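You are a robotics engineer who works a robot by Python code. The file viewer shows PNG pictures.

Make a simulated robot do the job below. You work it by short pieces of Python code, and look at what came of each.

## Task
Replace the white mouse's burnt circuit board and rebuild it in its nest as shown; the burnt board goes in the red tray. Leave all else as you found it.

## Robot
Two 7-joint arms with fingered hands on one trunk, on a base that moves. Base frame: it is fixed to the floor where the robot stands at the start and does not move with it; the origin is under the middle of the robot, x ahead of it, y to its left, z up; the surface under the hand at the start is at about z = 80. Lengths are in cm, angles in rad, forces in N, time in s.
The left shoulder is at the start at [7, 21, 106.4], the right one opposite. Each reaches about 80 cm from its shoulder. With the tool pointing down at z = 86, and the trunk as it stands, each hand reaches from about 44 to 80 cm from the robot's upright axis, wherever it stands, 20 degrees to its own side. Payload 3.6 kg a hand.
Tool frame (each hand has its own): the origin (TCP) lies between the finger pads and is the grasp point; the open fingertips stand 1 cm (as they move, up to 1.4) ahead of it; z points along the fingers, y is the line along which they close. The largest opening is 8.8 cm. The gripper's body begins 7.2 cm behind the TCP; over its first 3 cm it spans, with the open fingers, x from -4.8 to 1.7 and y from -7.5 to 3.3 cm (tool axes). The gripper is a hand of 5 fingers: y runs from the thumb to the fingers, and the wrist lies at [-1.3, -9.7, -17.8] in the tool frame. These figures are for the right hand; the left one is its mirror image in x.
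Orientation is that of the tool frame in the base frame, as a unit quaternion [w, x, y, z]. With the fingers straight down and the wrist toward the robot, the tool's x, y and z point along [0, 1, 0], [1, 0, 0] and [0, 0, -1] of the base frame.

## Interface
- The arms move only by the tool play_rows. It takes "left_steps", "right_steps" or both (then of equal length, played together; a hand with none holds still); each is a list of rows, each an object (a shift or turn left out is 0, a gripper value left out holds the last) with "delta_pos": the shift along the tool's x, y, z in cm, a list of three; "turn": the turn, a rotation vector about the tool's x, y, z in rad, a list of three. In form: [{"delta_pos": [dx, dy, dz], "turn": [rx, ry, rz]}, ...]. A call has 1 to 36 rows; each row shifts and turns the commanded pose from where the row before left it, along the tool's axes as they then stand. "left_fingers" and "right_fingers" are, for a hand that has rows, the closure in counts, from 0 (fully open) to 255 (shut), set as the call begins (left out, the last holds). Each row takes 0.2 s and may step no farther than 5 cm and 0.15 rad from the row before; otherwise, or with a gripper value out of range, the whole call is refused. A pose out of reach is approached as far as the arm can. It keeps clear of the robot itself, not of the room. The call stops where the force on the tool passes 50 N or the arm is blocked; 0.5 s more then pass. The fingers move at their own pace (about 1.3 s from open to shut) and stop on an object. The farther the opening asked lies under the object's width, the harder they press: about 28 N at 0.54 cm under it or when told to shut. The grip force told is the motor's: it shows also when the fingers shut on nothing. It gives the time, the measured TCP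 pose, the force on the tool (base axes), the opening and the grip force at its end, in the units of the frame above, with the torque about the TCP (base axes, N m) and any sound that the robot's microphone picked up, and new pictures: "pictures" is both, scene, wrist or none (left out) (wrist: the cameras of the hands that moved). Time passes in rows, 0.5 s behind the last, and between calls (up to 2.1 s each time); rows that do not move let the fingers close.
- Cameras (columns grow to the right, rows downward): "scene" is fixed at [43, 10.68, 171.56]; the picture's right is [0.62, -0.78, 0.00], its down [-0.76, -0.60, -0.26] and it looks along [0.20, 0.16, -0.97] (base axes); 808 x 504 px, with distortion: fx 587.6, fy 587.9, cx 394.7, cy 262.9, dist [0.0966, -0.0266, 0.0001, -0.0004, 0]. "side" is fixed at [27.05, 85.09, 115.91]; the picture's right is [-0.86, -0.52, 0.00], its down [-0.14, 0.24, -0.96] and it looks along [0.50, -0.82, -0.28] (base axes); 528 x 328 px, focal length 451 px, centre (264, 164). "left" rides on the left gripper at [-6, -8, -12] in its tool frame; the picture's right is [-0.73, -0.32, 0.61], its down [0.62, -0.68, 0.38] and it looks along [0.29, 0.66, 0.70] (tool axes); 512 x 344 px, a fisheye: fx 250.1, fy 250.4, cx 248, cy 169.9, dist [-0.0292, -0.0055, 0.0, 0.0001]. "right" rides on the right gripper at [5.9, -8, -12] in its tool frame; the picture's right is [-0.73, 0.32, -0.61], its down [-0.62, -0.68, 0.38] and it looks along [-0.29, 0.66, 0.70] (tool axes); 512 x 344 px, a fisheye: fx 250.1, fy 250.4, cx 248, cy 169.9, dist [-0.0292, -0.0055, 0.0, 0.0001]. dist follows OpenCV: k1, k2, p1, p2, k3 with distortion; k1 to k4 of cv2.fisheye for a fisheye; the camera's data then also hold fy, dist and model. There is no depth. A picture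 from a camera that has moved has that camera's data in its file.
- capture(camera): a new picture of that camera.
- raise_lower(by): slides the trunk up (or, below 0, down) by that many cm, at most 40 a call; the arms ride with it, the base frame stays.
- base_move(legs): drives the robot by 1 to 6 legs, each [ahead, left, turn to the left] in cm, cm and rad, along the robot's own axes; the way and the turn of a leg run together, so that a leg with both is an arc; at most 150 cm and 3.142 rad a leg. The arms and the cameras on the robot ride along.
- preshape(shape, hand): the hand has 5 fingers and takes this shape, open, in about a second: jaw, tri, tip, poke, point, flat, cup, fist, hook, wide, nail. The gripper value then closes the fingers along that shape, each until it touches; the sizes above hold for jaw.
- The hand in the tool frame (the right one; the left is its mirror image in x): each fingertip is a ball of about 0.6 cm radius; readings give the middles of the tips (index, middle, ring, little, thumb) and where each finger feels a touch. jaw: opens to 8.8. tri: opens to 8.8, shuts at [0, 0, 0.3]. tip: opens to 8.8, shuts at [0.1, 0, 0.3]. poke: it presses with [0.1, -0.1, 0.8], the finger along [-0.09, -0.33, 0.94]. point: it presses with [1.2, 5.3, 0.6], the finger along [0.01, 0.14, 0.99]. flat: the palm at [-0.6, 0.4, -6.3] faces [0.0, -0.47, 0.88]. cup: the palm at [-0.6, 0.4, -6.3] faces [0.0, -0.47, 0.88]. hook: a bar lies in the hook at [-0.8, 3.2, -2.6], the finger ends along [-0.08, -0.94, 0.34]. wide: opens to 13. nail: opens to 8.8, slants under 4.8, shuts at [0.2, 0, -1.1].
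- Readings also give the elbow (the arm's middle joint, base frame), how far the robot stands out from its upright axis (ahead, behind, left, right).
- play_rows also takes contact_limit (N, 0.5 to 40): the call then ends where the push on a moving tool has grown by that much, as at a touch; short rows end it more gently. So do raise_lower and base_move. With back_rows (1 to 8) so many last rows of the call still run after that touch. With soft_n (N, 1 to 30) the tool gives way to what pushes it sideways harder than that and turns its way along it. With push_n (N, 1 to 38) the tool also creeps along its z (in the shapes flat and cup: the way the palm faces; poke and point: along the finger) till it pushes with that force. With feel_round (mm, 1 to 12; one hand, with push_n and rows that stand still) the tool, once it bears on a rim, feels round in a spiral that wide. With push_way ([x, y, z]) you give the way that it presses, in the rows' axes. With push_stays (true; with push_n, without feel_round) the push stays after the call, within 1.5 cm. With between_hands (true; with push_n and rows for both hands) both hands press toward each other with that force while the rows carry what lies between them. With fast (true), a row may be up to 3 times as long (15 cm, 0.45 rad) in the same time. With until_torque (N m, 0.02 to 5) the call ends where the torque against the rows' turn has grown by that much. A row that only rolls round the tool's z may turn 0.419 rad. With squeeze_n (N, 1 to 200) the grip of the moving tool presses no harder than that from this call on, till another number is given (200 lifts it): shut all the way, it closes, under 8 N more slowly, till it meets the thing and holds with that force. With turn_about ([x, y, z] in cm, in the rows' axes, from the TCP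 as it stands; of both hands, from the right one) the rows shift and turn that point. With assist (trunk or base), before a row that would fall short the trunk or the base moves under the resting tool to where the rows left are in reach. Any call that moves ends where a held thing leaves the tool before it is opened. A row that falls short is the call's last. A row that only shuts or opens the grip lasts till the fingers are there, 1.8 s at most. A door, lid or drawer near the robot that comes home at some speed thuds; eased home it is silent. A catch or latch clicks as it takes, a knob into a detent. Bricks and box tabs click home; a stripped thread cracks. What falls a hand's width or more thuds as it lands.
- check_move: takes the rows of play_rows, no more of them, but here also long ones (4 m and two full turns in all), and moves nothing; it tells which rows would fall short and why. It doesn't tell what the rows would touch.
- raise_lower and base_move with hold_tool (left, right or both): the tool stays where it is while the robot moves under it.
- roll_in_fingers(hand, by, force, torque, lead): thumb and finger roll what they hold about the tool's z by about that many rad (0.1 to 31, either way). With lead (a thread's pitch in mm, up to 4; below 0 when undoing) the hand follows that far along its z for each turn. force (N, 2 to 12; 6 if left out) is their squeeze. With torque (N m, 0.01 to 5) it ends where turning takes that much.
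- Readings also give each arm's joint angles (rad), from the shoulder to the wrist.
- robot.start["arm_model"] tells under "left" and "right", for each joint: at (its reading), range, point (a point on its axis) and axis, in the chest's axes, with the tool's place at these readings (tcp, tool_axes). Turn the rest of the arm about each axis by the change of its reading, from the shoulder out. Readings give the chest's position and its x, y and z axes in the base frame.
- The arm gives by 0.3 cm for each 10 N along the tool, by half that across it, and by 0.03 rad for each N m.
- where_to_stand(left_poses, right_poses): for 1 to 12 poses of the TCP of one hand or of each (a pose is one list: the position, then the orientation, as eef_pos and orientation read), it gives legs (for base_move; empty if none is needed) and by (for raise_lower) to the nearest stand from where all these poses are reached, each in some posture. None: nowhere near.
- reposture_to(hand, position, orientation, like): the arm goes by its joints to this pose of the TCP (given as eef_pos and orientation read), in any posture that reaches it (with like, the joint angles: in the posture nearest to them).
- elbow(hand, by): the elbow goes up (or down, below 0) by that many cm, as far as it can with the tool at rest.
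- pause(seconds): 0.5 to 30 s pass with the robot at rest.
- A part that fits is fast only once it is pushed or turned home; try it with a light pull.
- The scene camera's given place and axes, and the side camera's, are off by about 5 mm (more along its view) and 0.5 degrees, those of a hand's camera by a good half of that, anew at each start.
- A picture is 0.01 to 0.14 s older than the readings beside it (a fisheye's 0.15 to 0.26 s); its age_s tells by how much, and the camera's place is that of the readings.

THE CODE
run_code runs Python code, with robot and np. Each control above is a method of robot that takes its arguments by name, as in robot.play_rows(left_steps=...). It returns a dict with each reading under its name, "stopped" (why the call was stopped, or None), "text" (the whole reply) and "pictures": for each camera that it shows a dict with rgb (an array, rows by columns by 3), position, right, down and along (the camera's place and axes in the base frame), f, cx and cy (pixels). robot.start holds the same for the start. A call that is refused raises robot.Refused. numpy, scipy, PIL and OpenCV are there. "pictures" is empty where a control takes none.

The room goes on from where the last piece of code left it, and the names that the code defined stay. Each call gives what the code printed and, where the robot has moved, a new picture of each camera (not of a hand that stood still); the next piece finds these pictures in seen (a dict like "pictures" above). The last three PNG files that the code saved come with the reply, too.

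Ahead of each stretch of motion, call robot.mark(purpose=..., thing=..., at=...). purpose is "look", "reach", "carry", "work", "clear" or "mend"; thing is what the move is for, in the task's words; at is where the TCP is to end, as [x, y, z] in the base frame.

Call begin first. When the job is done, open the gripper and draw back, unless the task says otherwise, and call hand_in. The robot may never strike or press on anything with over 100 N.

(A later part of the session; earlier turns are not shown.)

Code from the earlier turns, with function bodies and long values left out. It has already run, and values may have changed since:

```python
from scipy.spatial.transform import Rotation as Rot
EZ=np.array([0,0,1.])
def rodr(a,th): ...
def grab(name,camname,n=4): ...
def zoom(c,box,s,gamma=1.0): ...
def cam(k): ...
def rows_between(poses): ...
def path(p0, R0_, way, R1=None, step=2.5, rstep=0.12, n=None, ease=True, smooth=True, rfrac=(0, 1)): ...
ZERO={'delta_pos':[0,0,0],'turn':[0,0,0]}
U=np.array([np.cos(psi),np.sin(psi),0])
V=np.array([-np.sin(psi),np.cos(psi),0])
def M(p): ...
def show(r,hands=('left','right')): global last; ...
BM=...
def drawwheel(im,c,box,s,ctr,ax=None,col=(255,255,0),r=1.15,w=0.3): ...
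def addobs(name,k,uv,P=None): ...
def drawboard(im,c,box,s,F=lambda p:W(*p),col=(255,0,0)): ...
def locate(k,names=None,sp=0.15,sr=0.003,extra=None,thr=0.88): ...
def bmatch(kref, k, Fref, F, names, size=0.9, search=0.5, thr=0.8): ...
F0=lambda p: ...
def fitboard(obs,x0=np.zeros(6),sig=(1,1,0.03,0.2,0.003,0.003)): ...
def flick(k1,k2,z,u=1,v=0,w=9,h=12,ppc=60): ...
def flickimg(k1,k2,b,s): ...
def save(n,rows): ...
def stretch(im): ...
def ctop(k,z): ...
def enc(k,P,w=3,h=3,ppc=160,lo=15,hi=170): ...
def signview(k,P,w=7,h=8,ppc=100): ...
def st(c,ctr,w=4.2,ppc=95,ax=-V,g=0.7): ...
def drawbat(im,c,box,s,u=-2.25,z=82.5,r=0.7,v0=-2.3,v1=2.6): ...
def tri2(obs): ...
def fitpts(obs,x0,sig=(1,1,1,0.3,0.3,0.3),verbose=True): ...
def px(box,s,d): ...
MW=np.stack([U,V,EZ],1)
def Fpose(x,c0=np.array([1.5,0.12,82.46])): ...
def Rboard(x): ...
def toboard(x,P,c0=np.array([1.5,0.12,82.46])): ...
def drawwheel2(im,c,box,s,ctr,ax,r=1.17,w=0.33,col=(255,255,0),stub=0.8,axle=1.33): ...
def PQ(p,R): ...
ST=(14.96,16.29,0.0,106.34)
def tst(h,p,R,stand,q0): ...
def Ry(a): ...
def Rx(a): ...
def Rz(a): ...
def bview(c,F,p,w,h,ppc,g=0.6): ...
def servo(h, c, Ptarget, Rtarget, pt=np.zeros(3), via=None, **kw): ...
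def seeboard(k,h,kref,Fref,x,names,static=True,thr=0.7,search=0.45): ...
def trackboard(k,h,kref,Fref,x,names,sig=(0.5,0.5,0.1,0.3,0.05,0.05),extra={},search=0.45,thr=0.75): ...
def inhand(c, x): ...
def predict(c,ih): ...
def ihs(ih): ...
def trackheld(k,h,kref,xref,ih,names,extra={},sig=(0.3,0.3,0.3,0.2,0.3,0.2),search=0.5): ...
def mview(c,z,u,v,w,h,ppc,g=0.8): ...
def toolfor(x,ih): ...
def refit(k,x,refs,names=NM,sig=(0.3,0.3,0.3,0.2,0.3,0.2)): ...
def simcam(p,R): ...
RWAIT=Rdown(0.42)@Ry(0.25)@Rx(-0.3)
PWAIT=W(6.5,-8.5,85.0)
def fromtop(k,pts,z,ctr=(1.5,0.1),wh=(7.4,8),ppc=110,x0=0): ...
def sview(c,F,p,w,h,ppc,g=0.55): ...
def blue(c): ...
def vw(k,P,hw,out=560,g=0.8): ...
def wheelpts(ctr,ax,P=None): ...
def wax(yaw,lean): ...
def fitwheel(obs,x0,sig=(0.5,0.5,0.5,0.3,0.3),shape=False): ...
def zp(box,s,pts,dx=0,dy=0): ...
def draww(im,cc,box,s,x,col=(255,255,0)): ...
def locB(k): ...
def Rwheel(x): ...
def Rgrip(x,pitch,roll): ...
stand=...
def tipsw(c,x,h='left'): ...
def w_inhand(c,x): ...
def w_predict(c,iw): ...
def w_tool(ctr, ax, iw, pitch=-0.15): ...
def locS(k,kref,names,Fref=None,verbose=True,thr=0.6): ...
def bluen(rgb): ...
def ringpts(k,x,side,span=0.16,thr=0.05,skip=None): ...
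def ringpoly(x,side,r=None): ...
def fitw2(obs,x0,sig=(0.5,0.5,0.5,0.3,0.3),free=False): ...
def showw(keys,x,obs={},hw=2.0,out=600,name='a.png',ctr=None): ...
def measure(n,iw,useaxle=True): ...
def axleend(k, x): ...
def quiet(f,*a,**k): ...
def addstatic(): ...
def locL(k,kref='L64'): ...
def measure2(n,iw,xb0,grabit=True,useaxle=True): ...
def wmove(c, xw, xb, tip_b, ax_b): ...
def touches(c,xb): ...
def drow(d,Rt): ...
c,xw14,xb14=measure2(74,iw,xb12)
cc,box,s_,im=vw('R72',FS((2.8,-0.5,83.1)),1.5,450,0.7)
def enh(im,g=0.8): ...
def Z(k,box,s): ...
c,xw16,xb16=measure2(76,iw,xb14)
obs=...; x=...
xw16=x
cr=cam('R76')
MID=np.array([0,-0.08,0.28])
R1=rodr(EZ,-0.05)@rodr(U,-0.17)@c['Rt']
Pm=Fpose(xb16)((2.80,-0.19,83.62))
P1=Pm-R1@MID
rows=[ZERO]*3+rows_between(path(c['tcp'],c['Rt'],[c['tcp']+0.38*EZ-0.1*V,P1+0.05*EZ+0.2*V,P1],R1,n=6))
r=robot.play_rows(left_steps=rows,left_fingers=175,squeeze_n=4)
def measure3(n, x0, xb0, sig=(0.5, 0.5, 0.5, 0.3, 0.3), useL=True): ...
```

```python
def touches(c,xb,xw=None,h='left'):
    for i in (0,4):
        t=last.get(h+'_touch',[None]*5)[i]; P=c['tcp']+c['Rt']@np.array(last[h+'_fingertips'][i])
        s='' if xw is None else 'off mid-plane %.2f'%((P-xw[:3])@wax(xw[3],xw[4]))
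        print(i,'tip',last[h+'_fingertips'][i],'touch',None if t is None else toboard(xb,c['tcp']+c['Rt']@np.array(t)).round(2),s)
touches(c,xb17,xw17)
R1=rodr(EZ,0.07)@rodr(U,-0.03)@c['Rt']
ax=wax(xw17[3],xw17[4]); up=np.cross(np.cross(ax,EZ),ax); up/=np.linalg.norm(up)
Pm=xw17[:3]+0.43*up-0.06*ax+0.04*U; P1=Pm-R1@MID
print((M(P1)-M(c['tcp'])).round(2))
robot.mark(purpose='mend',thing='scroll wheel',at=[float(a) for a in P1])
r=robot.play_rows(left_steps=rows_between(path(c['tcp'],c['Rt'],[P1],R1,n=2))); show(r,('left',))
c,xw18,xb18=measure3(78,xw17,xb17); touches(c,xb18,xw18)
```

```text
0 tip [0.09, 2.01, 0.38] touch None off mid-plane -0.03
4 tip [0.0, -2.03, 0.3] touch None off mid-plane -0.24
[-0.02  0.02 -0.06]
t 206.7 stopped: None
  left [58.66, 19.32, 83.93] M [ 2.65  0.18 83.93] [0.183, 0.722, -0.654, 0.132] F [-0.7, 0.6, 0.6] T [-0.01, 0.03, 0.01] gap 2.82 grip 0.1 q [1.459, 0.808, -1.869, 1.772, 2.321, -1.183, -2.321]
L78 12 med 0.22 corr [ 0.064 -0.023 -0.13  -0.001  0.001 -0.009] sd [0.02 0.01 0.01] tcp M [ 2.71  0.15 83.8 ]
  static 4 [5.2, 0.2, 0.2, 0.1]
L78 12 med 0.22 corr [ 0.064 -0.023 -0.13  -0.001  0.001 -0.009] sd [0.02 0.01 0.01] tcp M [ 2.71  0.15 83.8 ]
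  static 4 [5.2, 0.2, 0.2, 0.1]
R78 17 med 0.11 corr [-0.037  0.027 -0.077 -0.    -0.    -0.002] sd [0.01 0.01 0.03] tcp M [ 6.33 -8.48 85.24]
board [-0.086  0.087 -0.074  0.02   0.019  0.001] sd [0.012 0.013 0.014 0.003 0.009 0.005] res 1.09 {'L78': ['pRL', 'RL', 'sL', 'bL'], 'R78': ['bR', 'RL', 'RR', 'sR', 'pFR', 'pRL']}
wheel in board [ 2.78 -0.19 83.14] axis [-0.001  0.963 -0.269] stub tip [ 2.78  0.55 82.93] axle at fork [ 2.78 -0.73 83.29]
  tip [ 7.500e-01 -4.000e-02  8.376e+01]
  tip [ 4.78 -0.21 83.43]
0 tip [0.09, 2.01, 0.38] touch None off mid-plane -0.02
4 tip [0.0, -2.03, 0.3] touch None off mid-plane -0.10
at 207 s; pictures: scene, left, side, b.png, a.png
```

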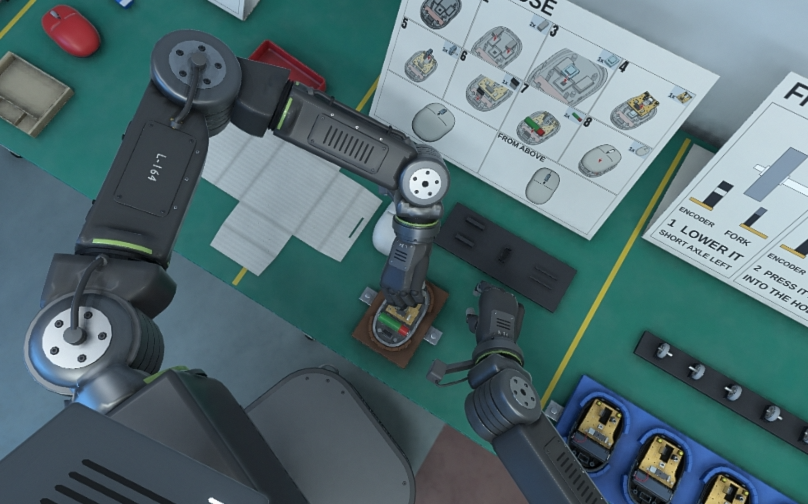

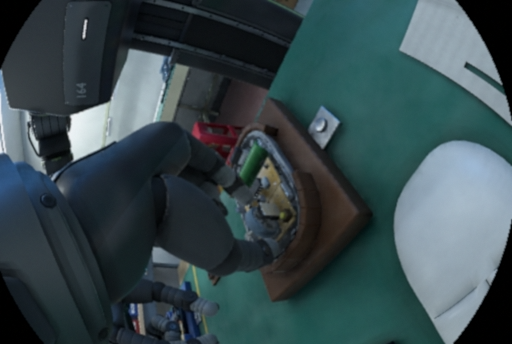

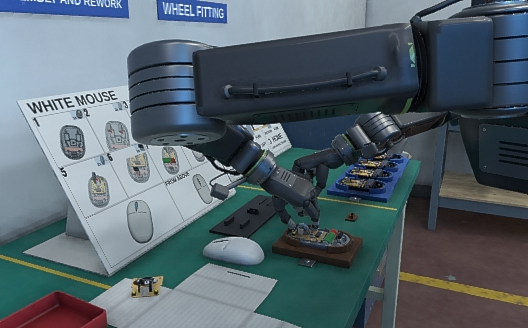

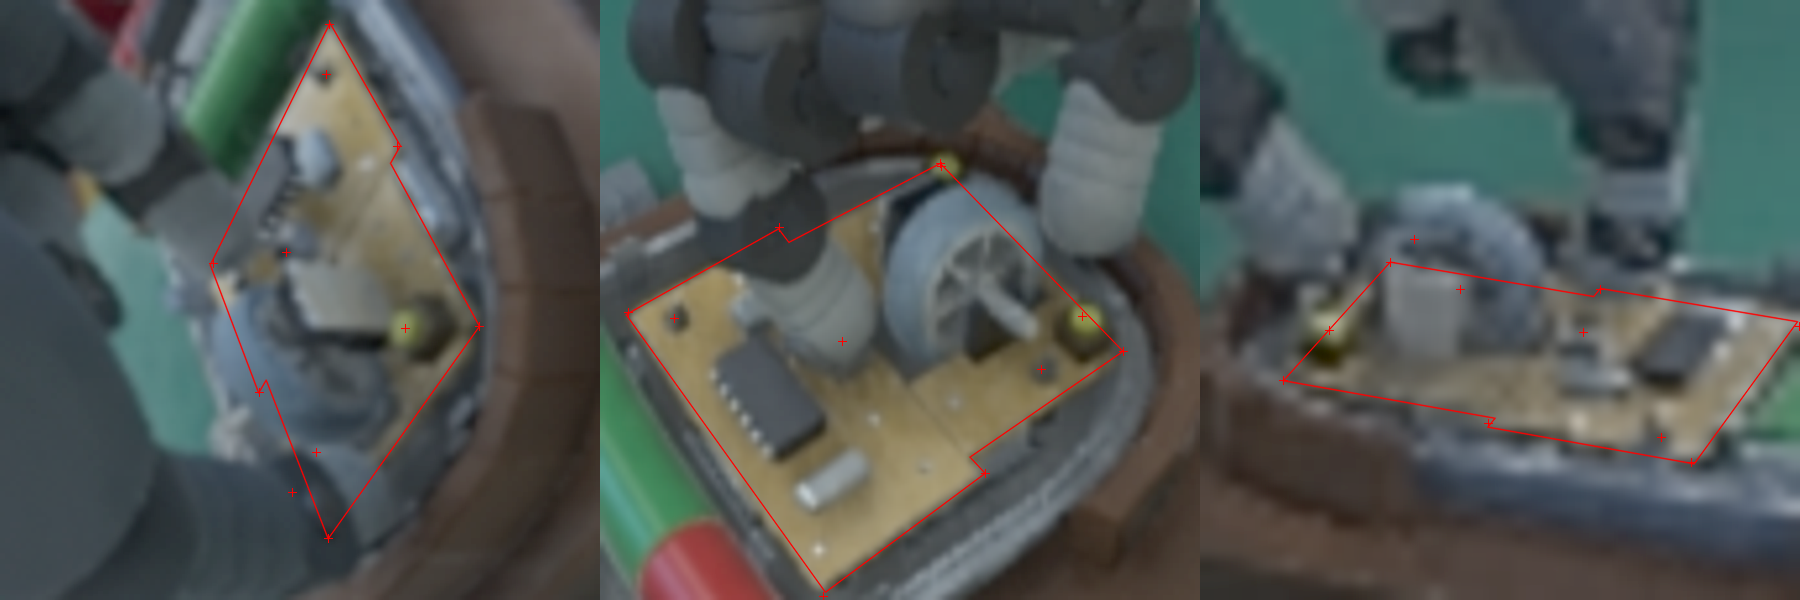

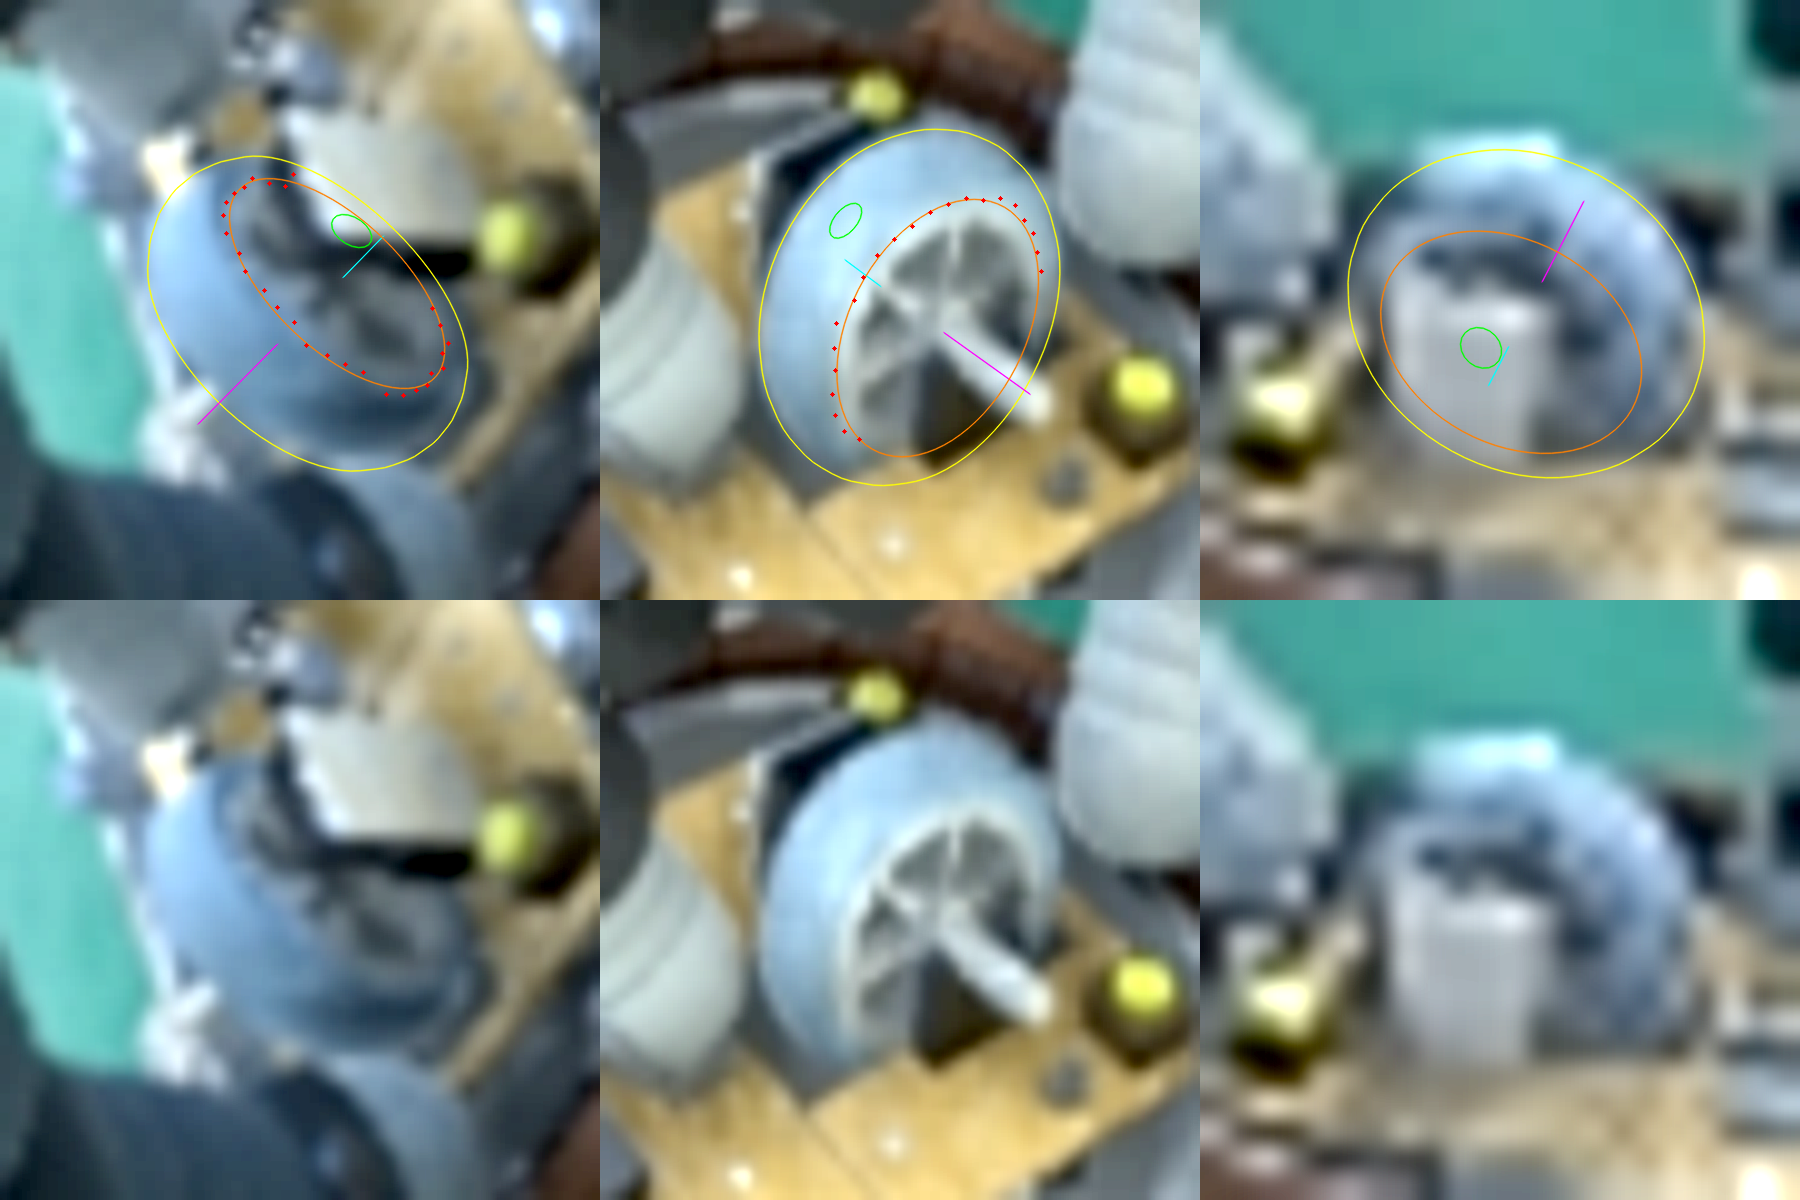

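```python
robot.mark(purpose='mend',thing='scroll wheel',at=[float(a) for a in c['tcp']])
r=robot.play_rows(left_steps=[ZERO]*2,left_fingers=255,squeeze_n=4); show(r,('left',))
c,xw19,xb19=measure3(79,xw17,xb17); touches(c,xb19,xw19)
```

```text
t 207.9 stopped: None
  left [58.66, 19.32, 83.94] M [ 2.65  0.18 83.94] [0.183, 0.723, -0.653, 0.132] F [-0.7, -0.4, 0.6] T [0.04, 0.02, 0.02] gap 1.78 grip 4.3 q [1.457, 0.81, -1.869, 1.772, 2.323, -1.182, -2.323]
  | left_mean force: [0.09, 0.14, 0.19]
  | left_touch: [[0.01, 0.99, 0.5], -, -, -, [-0.04, -1.08, 0.31]]
  | right_mean force: [0.19, -0.11, 0.39]
L79 14 med 0.43 corr [ 0.156 -0.053 -0.065  0.004  0.004 -0.002] sd [0.01 0.01 0.01] tcp M [ 2.8   0.11 83.87]
  static 5 [3.6, 0.1, 1.2, 0.3, 0.5]
L79 14 med 0.43 corr [ 0.156 -0.053 -0.065  0.004  0.004 -0.002] sd [0.01 0.01 0.01] tcp M [ 2.8   0.11 83.87]
  static 5 [3.6, 0.1, 1.2, 0.3, 0.5]
R79 17 med 0.09 corr [-0.05   0.021 -0.046 -0.001  0.001 -0.002] sd [0.01 0.01 0.03] tcp M [ 6.32 -8.49 85.26]
board [-0.045  0.052 -0.025  0.003 -0.003  0.005] sd [0.012 0.012 0.013 0.003 0.009 0.005] res 0.81 {'L79': ['pRL', 'RL', 'sL', 'bL'], 'R79': ['bR', 'RL', 'RR', 'sR', 'pFR', 'pRL']}
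wheel in board [ 2.73 -0.16 83.12] axis [ 0.023  0.969 -0.247] stub tip [ 2.75  0.58 82.93] axle at fork [ 2.72 -0.7  83.26]
  tip [ 1.310e+00 -1.000e-02  8.375e+01]
  tip [ 4.430e+00 -8.000e-02  8.365e+01]
0 tip [-0.01, 1.5, 0.32] touch [ 1.8  -0.12 83.55] off mid-plane -0.04
4 tip [0.01, -1.62, 0.13] touch [ 3.88 -0.09 83.51] off mid-plane -0.02
at 208 s; pictures: scene, left, side, b.png, a.png
```

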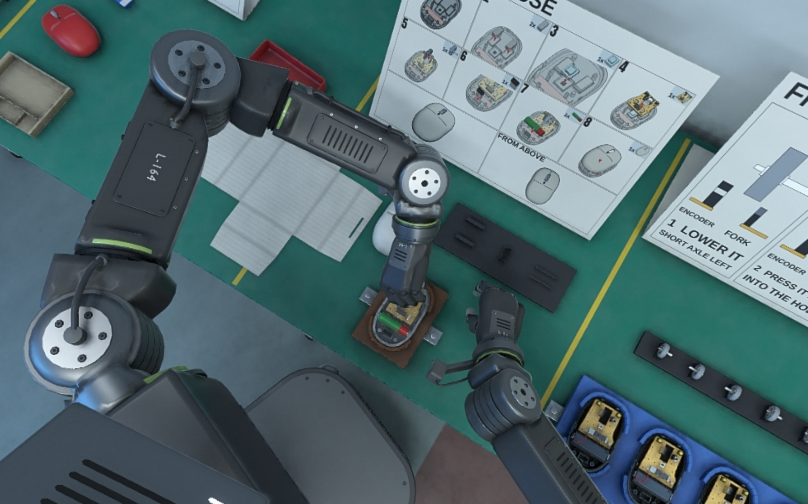

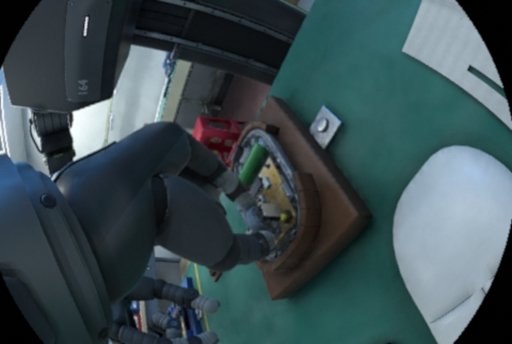

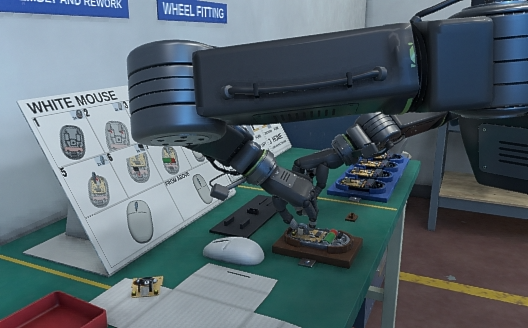

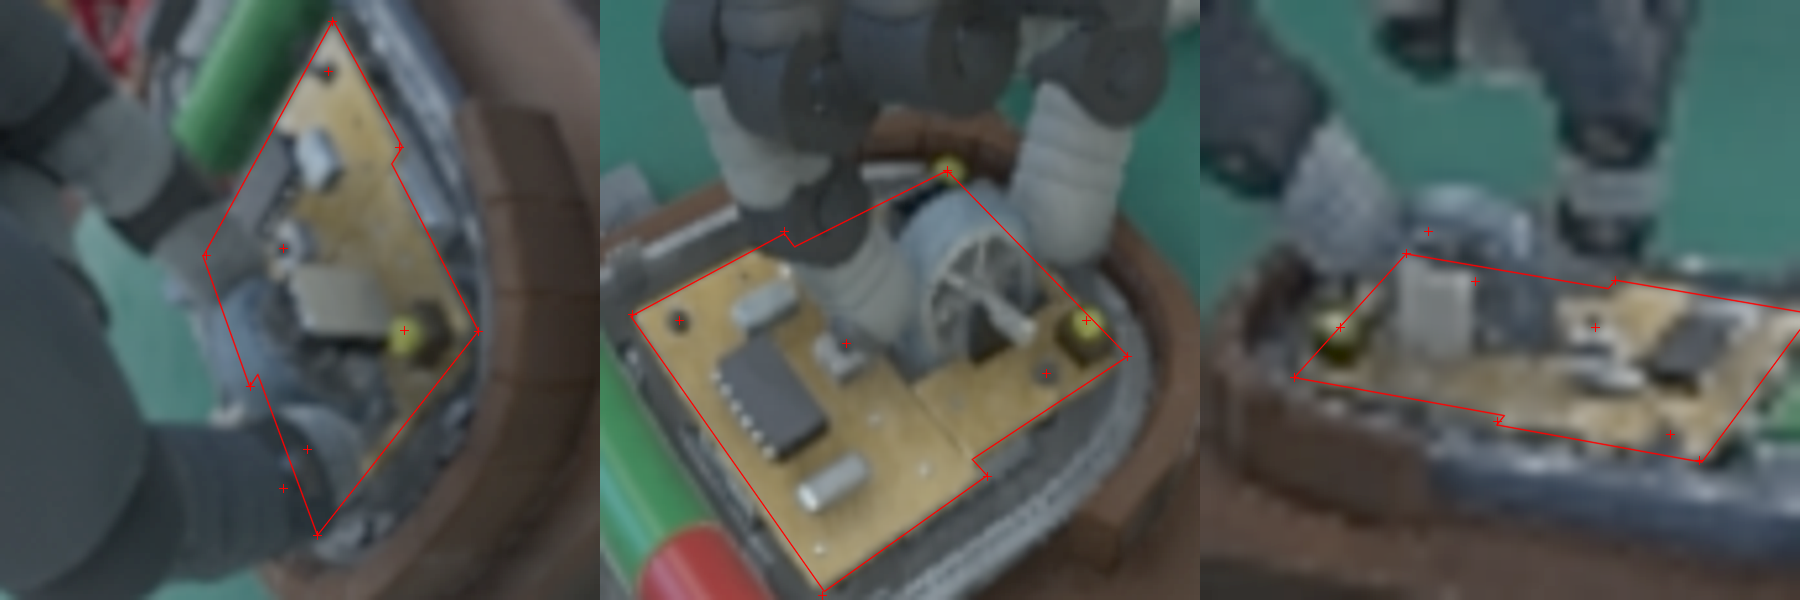

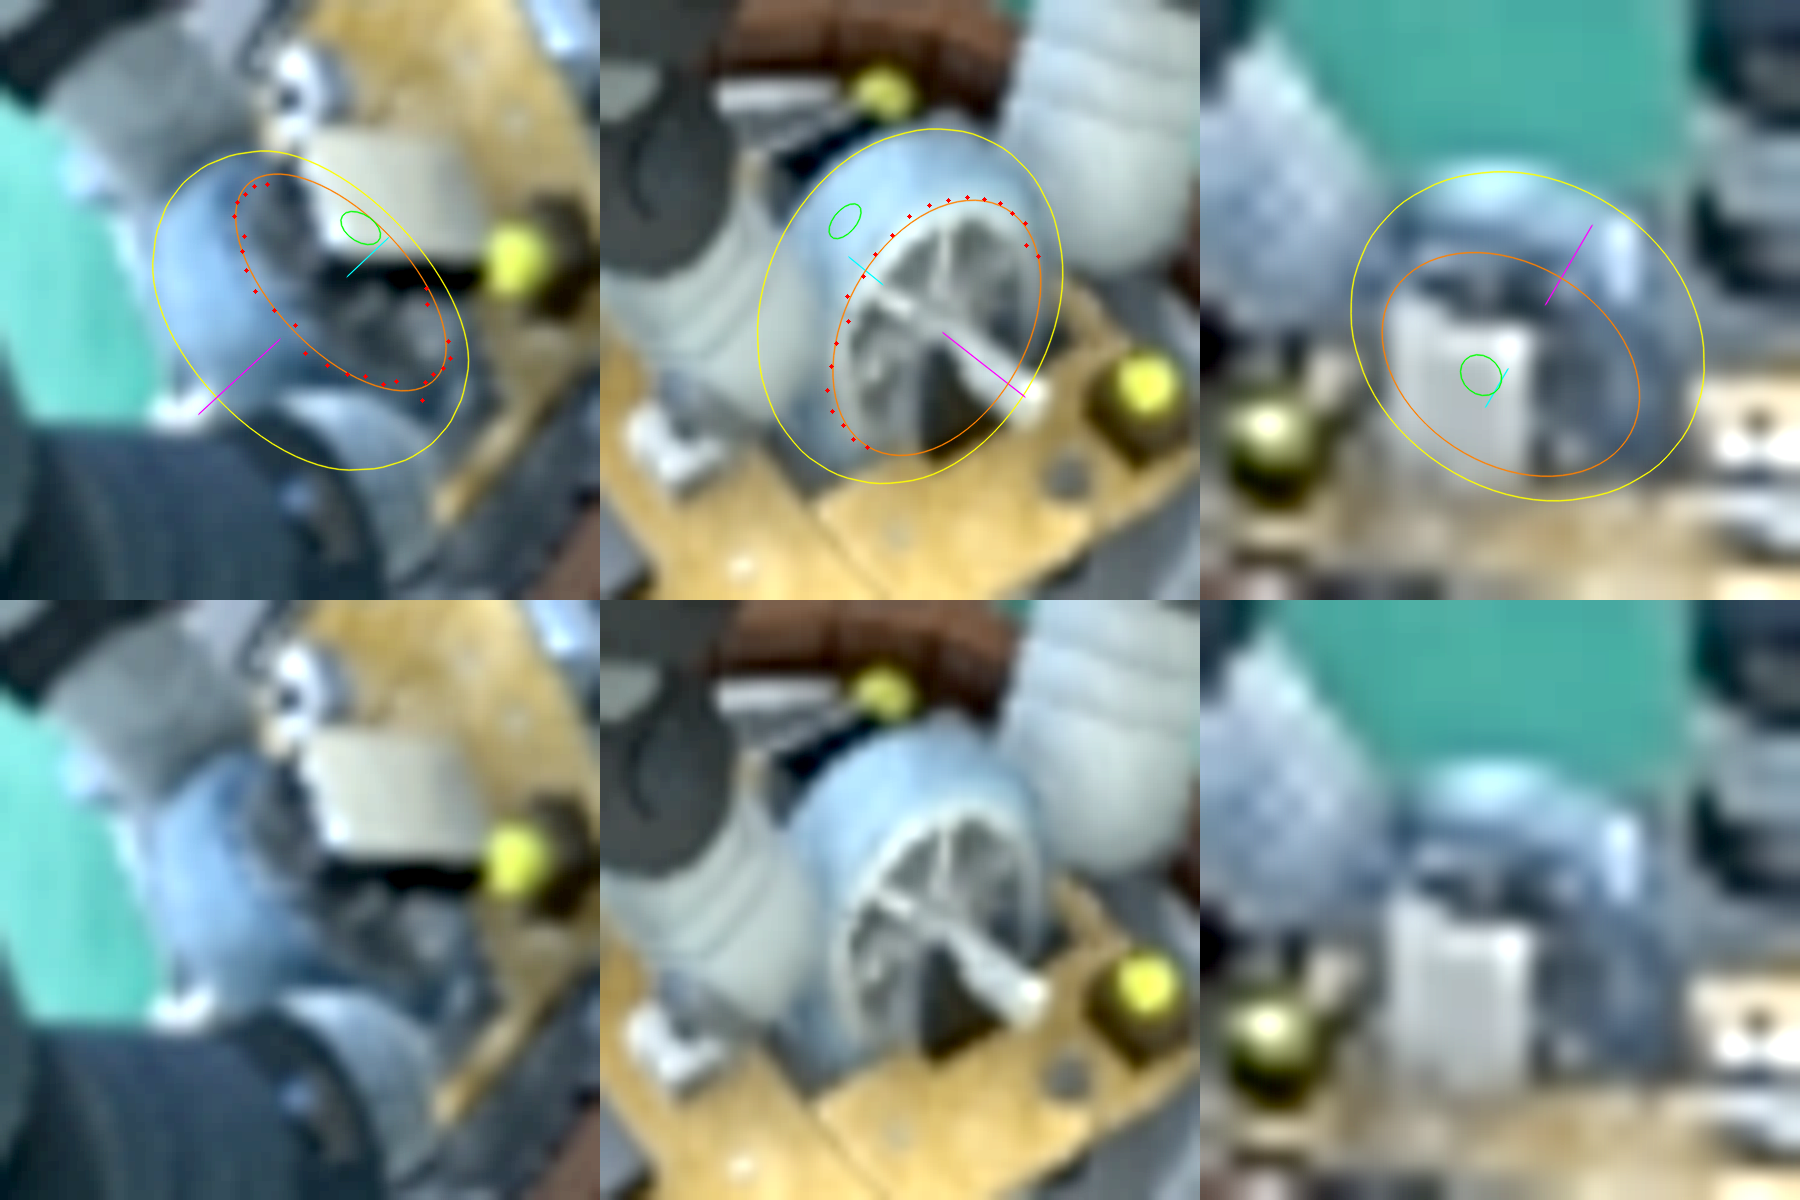

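```python
iw=w_inhand(c,xw19)
P1,R1=wmove(c,xw19,xb19,(2.79,0.58,83.25),(0,1,0.0))
print((M(P1)-M(c['tcp'])).round(2), (MW.T@Rot.from_matrix(R1@c['Rt'].T).as_rotvec()).round(3))
rows=rows_between(path(c['tcp'],c['Rt'],[P1],R1,n=6))
print(robot.check_move(left_steps=rows)['text'][:60])
robot.mark(purpose='work',thing='scroll wheel',at=[float(a) for a in P1])
r=robot.play_rows(left_steps=rows+[ZERO]*2); show(r,('left',))
c,xw20,xb20=measure2(80,iw,xb19); touches(c,xb20,xw20)
print('tcp err',(M(c['tcp'])-M(P1)).round(2),'rot err',(MW.T@Rot.from_matrix(c['Rt']@R1.T).as_rotvec()).round(3))
```

```text
[ 0.06 -0.23  0.16] [0.25  0.001 0.021]
every row is in reach
left fingertips at the last pose, as n
t 209.6 stopped: None
  left [58.84, 18.98, 84.1] M [ 2.79 -0.18 84.1 ] [0.103, 0.75, -0.653, 0.043] F [-0.9, -0.1, 1.0] T [0.01, -0.04, 0.02] gap 1.59 grip 4.6 q [1.545, 0.681, -1.944, 1.714, 2.306, -1.253, -2.091]
  | left_mean force: [-0.49, -0.04, 0.83]
  | left_touch: [[-0.03, 1.1, 0.5], -, -, -, [0.0, -1.14, 0.39]]
  | right_mean force: [0.09, -0.02, -0.16]
L80 16 med 0.45 corr [ 0.098  0.026 -0.032 -0.004  0.004 -0.   ] sd [0.01 0.01 0.01] tcp M [ 2.89 -0.16 84.07]
  static 6 [0.4, 0.8, 0.0, 0.5, 0.4, 0.5]
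R80 17 med 0.09 corr [-0.053  0.028 -0.051 -0.001  0.001 -0.003] sd [0.01 0.01 0.03] tcp M [ 6.31 -8.49 85.25]
board [-0.032 -0.031  0.006  0.004 -0.011  0.012] sd [0.011 0.01  0.012 0.003 0.008 0.005] res 0.53 {'L80': ['pRL', 'RL', 'sL', 'FL', 'bL'], 'R80': ['bR', 'RL', 'RR', 'sR', 'pFR', 'pRL']}
wheel in board [ 2.79 -0.18 83.2 ] axis [-0.018  0.999 -0.046] stub tip [ 2.77  0.59 83.16] axle at fork [ 2.8  -0.74 83.22]
  tip [ 1.38 -0.21 83.9 ]
  tip [ 4.36 -0.17 83.64]
0 tip [-0.01, 1.5, 0.32] touch [ 1.76 -0.22 83.68] off mid-plane -0.03
4 tip [-0.04, -1.49, 0.3] touch [ 4.   -0.22 83.59] off mid-plane -0.03
tcp err [ 0.03 -0.05  0.03] rot err [-0.013  0.002  0.003]
at 210 s; pictures: scene, left, side, b.png, a.png
```

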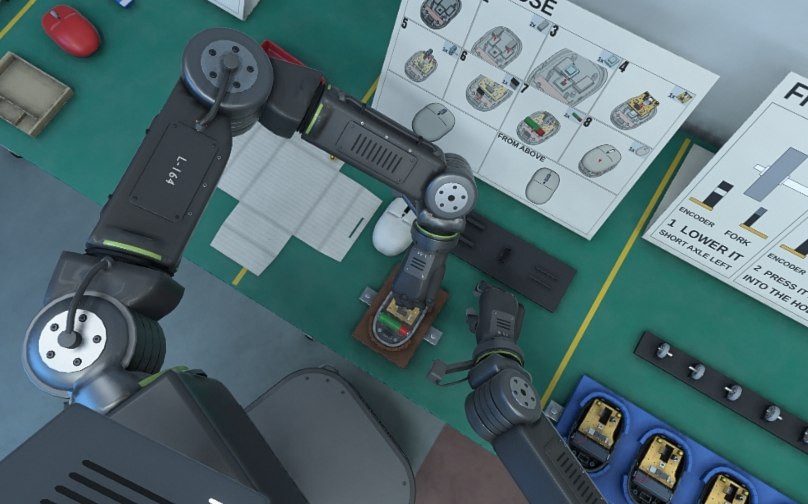

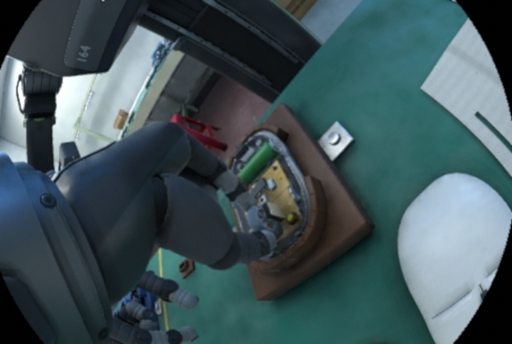

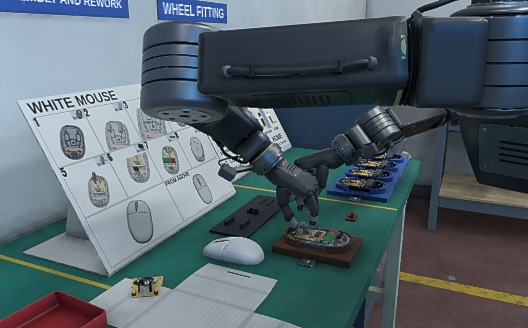

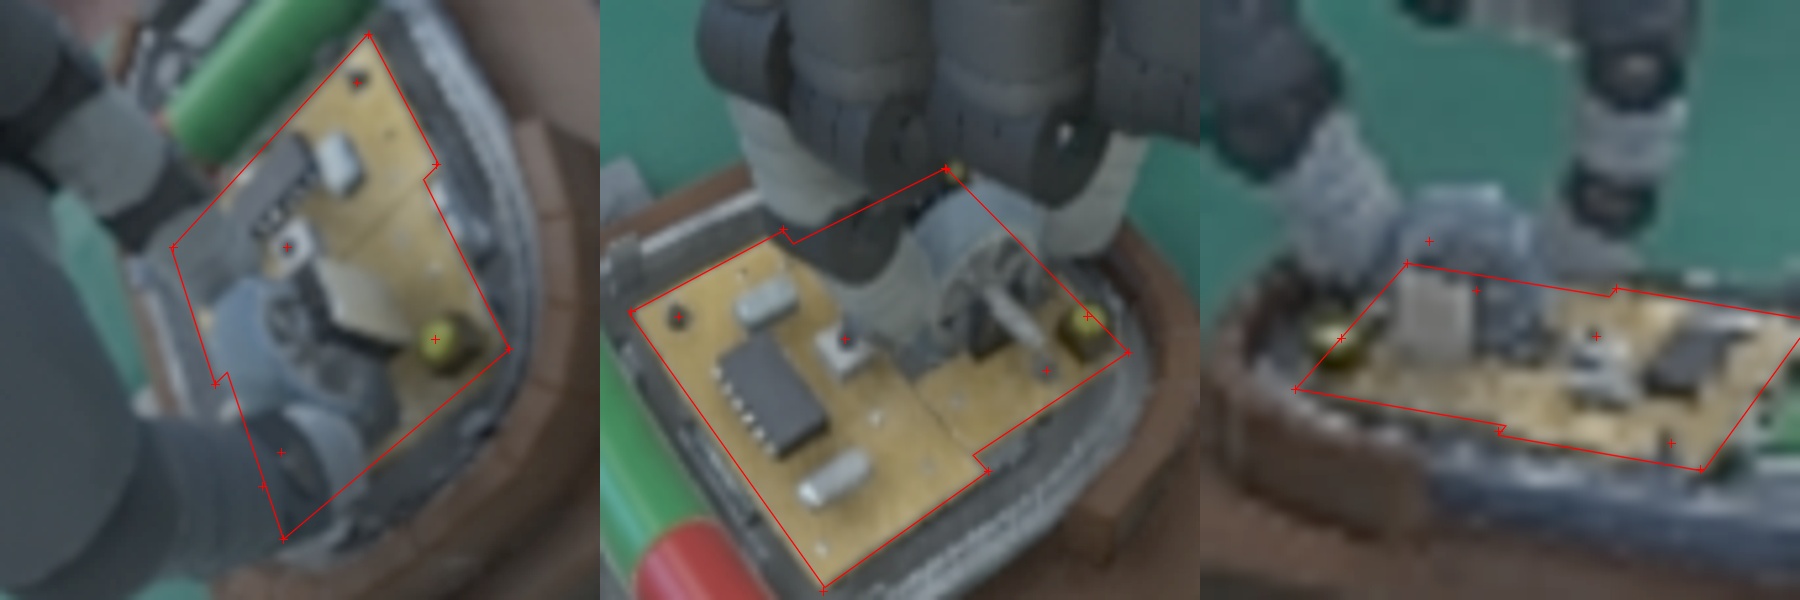

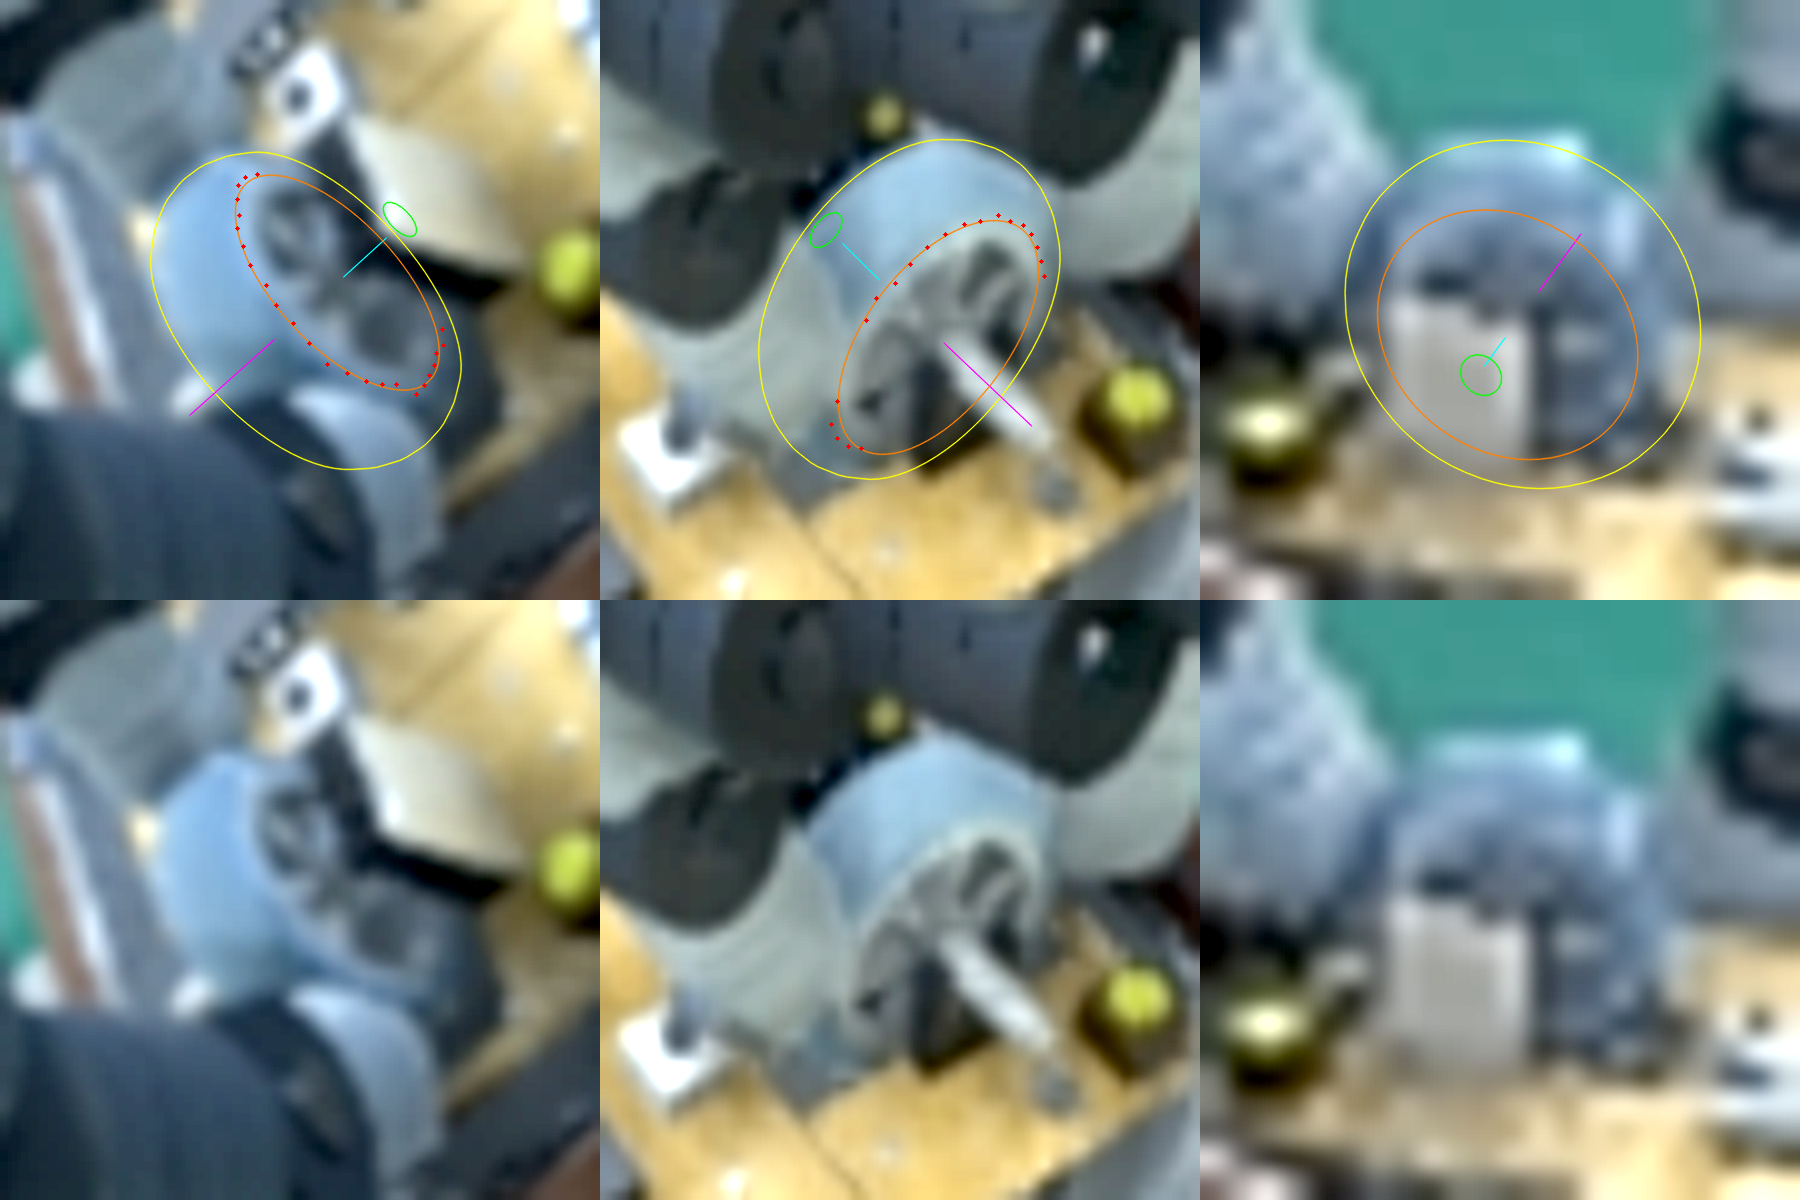

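```python
iw=w_inhand(c,xw20); Rt=c['Rt']
robot.mark(purpose='work',thing='scroll wheel',at=[float(a) for a in c['tcp']+0.42*V+0.05*EZ])
r=robot.play_rows(left_steps=[drow(0.05*V+0.05*EZ,Rt)]+[drow(0.08*V,Rt)]*5+[ZERO]*2,contact_limit=4); show(r,('left',))
c,xw21,xb21=measure2(81,iw,xb20); touches(c,xb21,xw21)
```

```text
t 211.4 stopped: None
  left [58.79, 19.29, 84.15] M [ 2.78  0.14 84.15] [0.103, 0.749, -0.652, 0.044] F [0.3, -2.2, 0.8] T [-0.02, -0.02, 0.01] gap 1.58 grip 3.8 q [1.545, 0.693, -1.944, 1.724, 2.3, -1.253, -2.093]
  | left_mean force: [0.01, -1.28, -0.01]
  | left_touch: [[-0.01, 1.11, 0.55], -, -, -, [0.04, -1.04, 0.4]]
  | right_mean force: [0.01, -0.34, -0.01]
L81 16 med 0.31 corr [ 0.102 -0.012 -0.073  0.002  0.003 -0.001] sd [0.01 0.01 0.01] tcp M [ 2.88  0.11 84.08]
  static 6 [0.3, 0.4, 0.1, 0.2, 0.3, 0.2]
R81 17 med 0.10 corr [-0.063  0.047 -0.048 -0.001  0.    -0.003] sd [0.01 0.01 0.03] tcp M [ 6.3  -8.5  85.26]
board [-0.048  0.068  0.024  0.005 -0.02   0.004] sd [0.011 0.01  0.011 0.003 0.008 0.005] res 0.45 {'L81': ['pRL', 'RL', 'sL', 'FL', 'bL'], 'R81': ['bR', 'RL', 'RR', 'sR', 'pFR', 'pRL']}
wheel in board [ 2.78 -0.11 83.17] axis [-0.023  0.985 -0.173] stub tip [ 2.77  0.65 83.04] axle at fork [ 2.8  -0.66 83.27]
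  tip [ 1.390e+00 -5.000e-02  8.389e+01]
  tip [ 4.37 -0.   83.61]
0 tip [-0.01, 1.5, 0.32] touch [ 1.76 -0.09 83.62] off mid-plane -0.03
4 tip [-0.04, -1.49, 0.3] touch [ 3.92 -0.1  83.57] off mid-plane -0.01
at 211 s; pictures: scene, left, side, b.png, a.png
```

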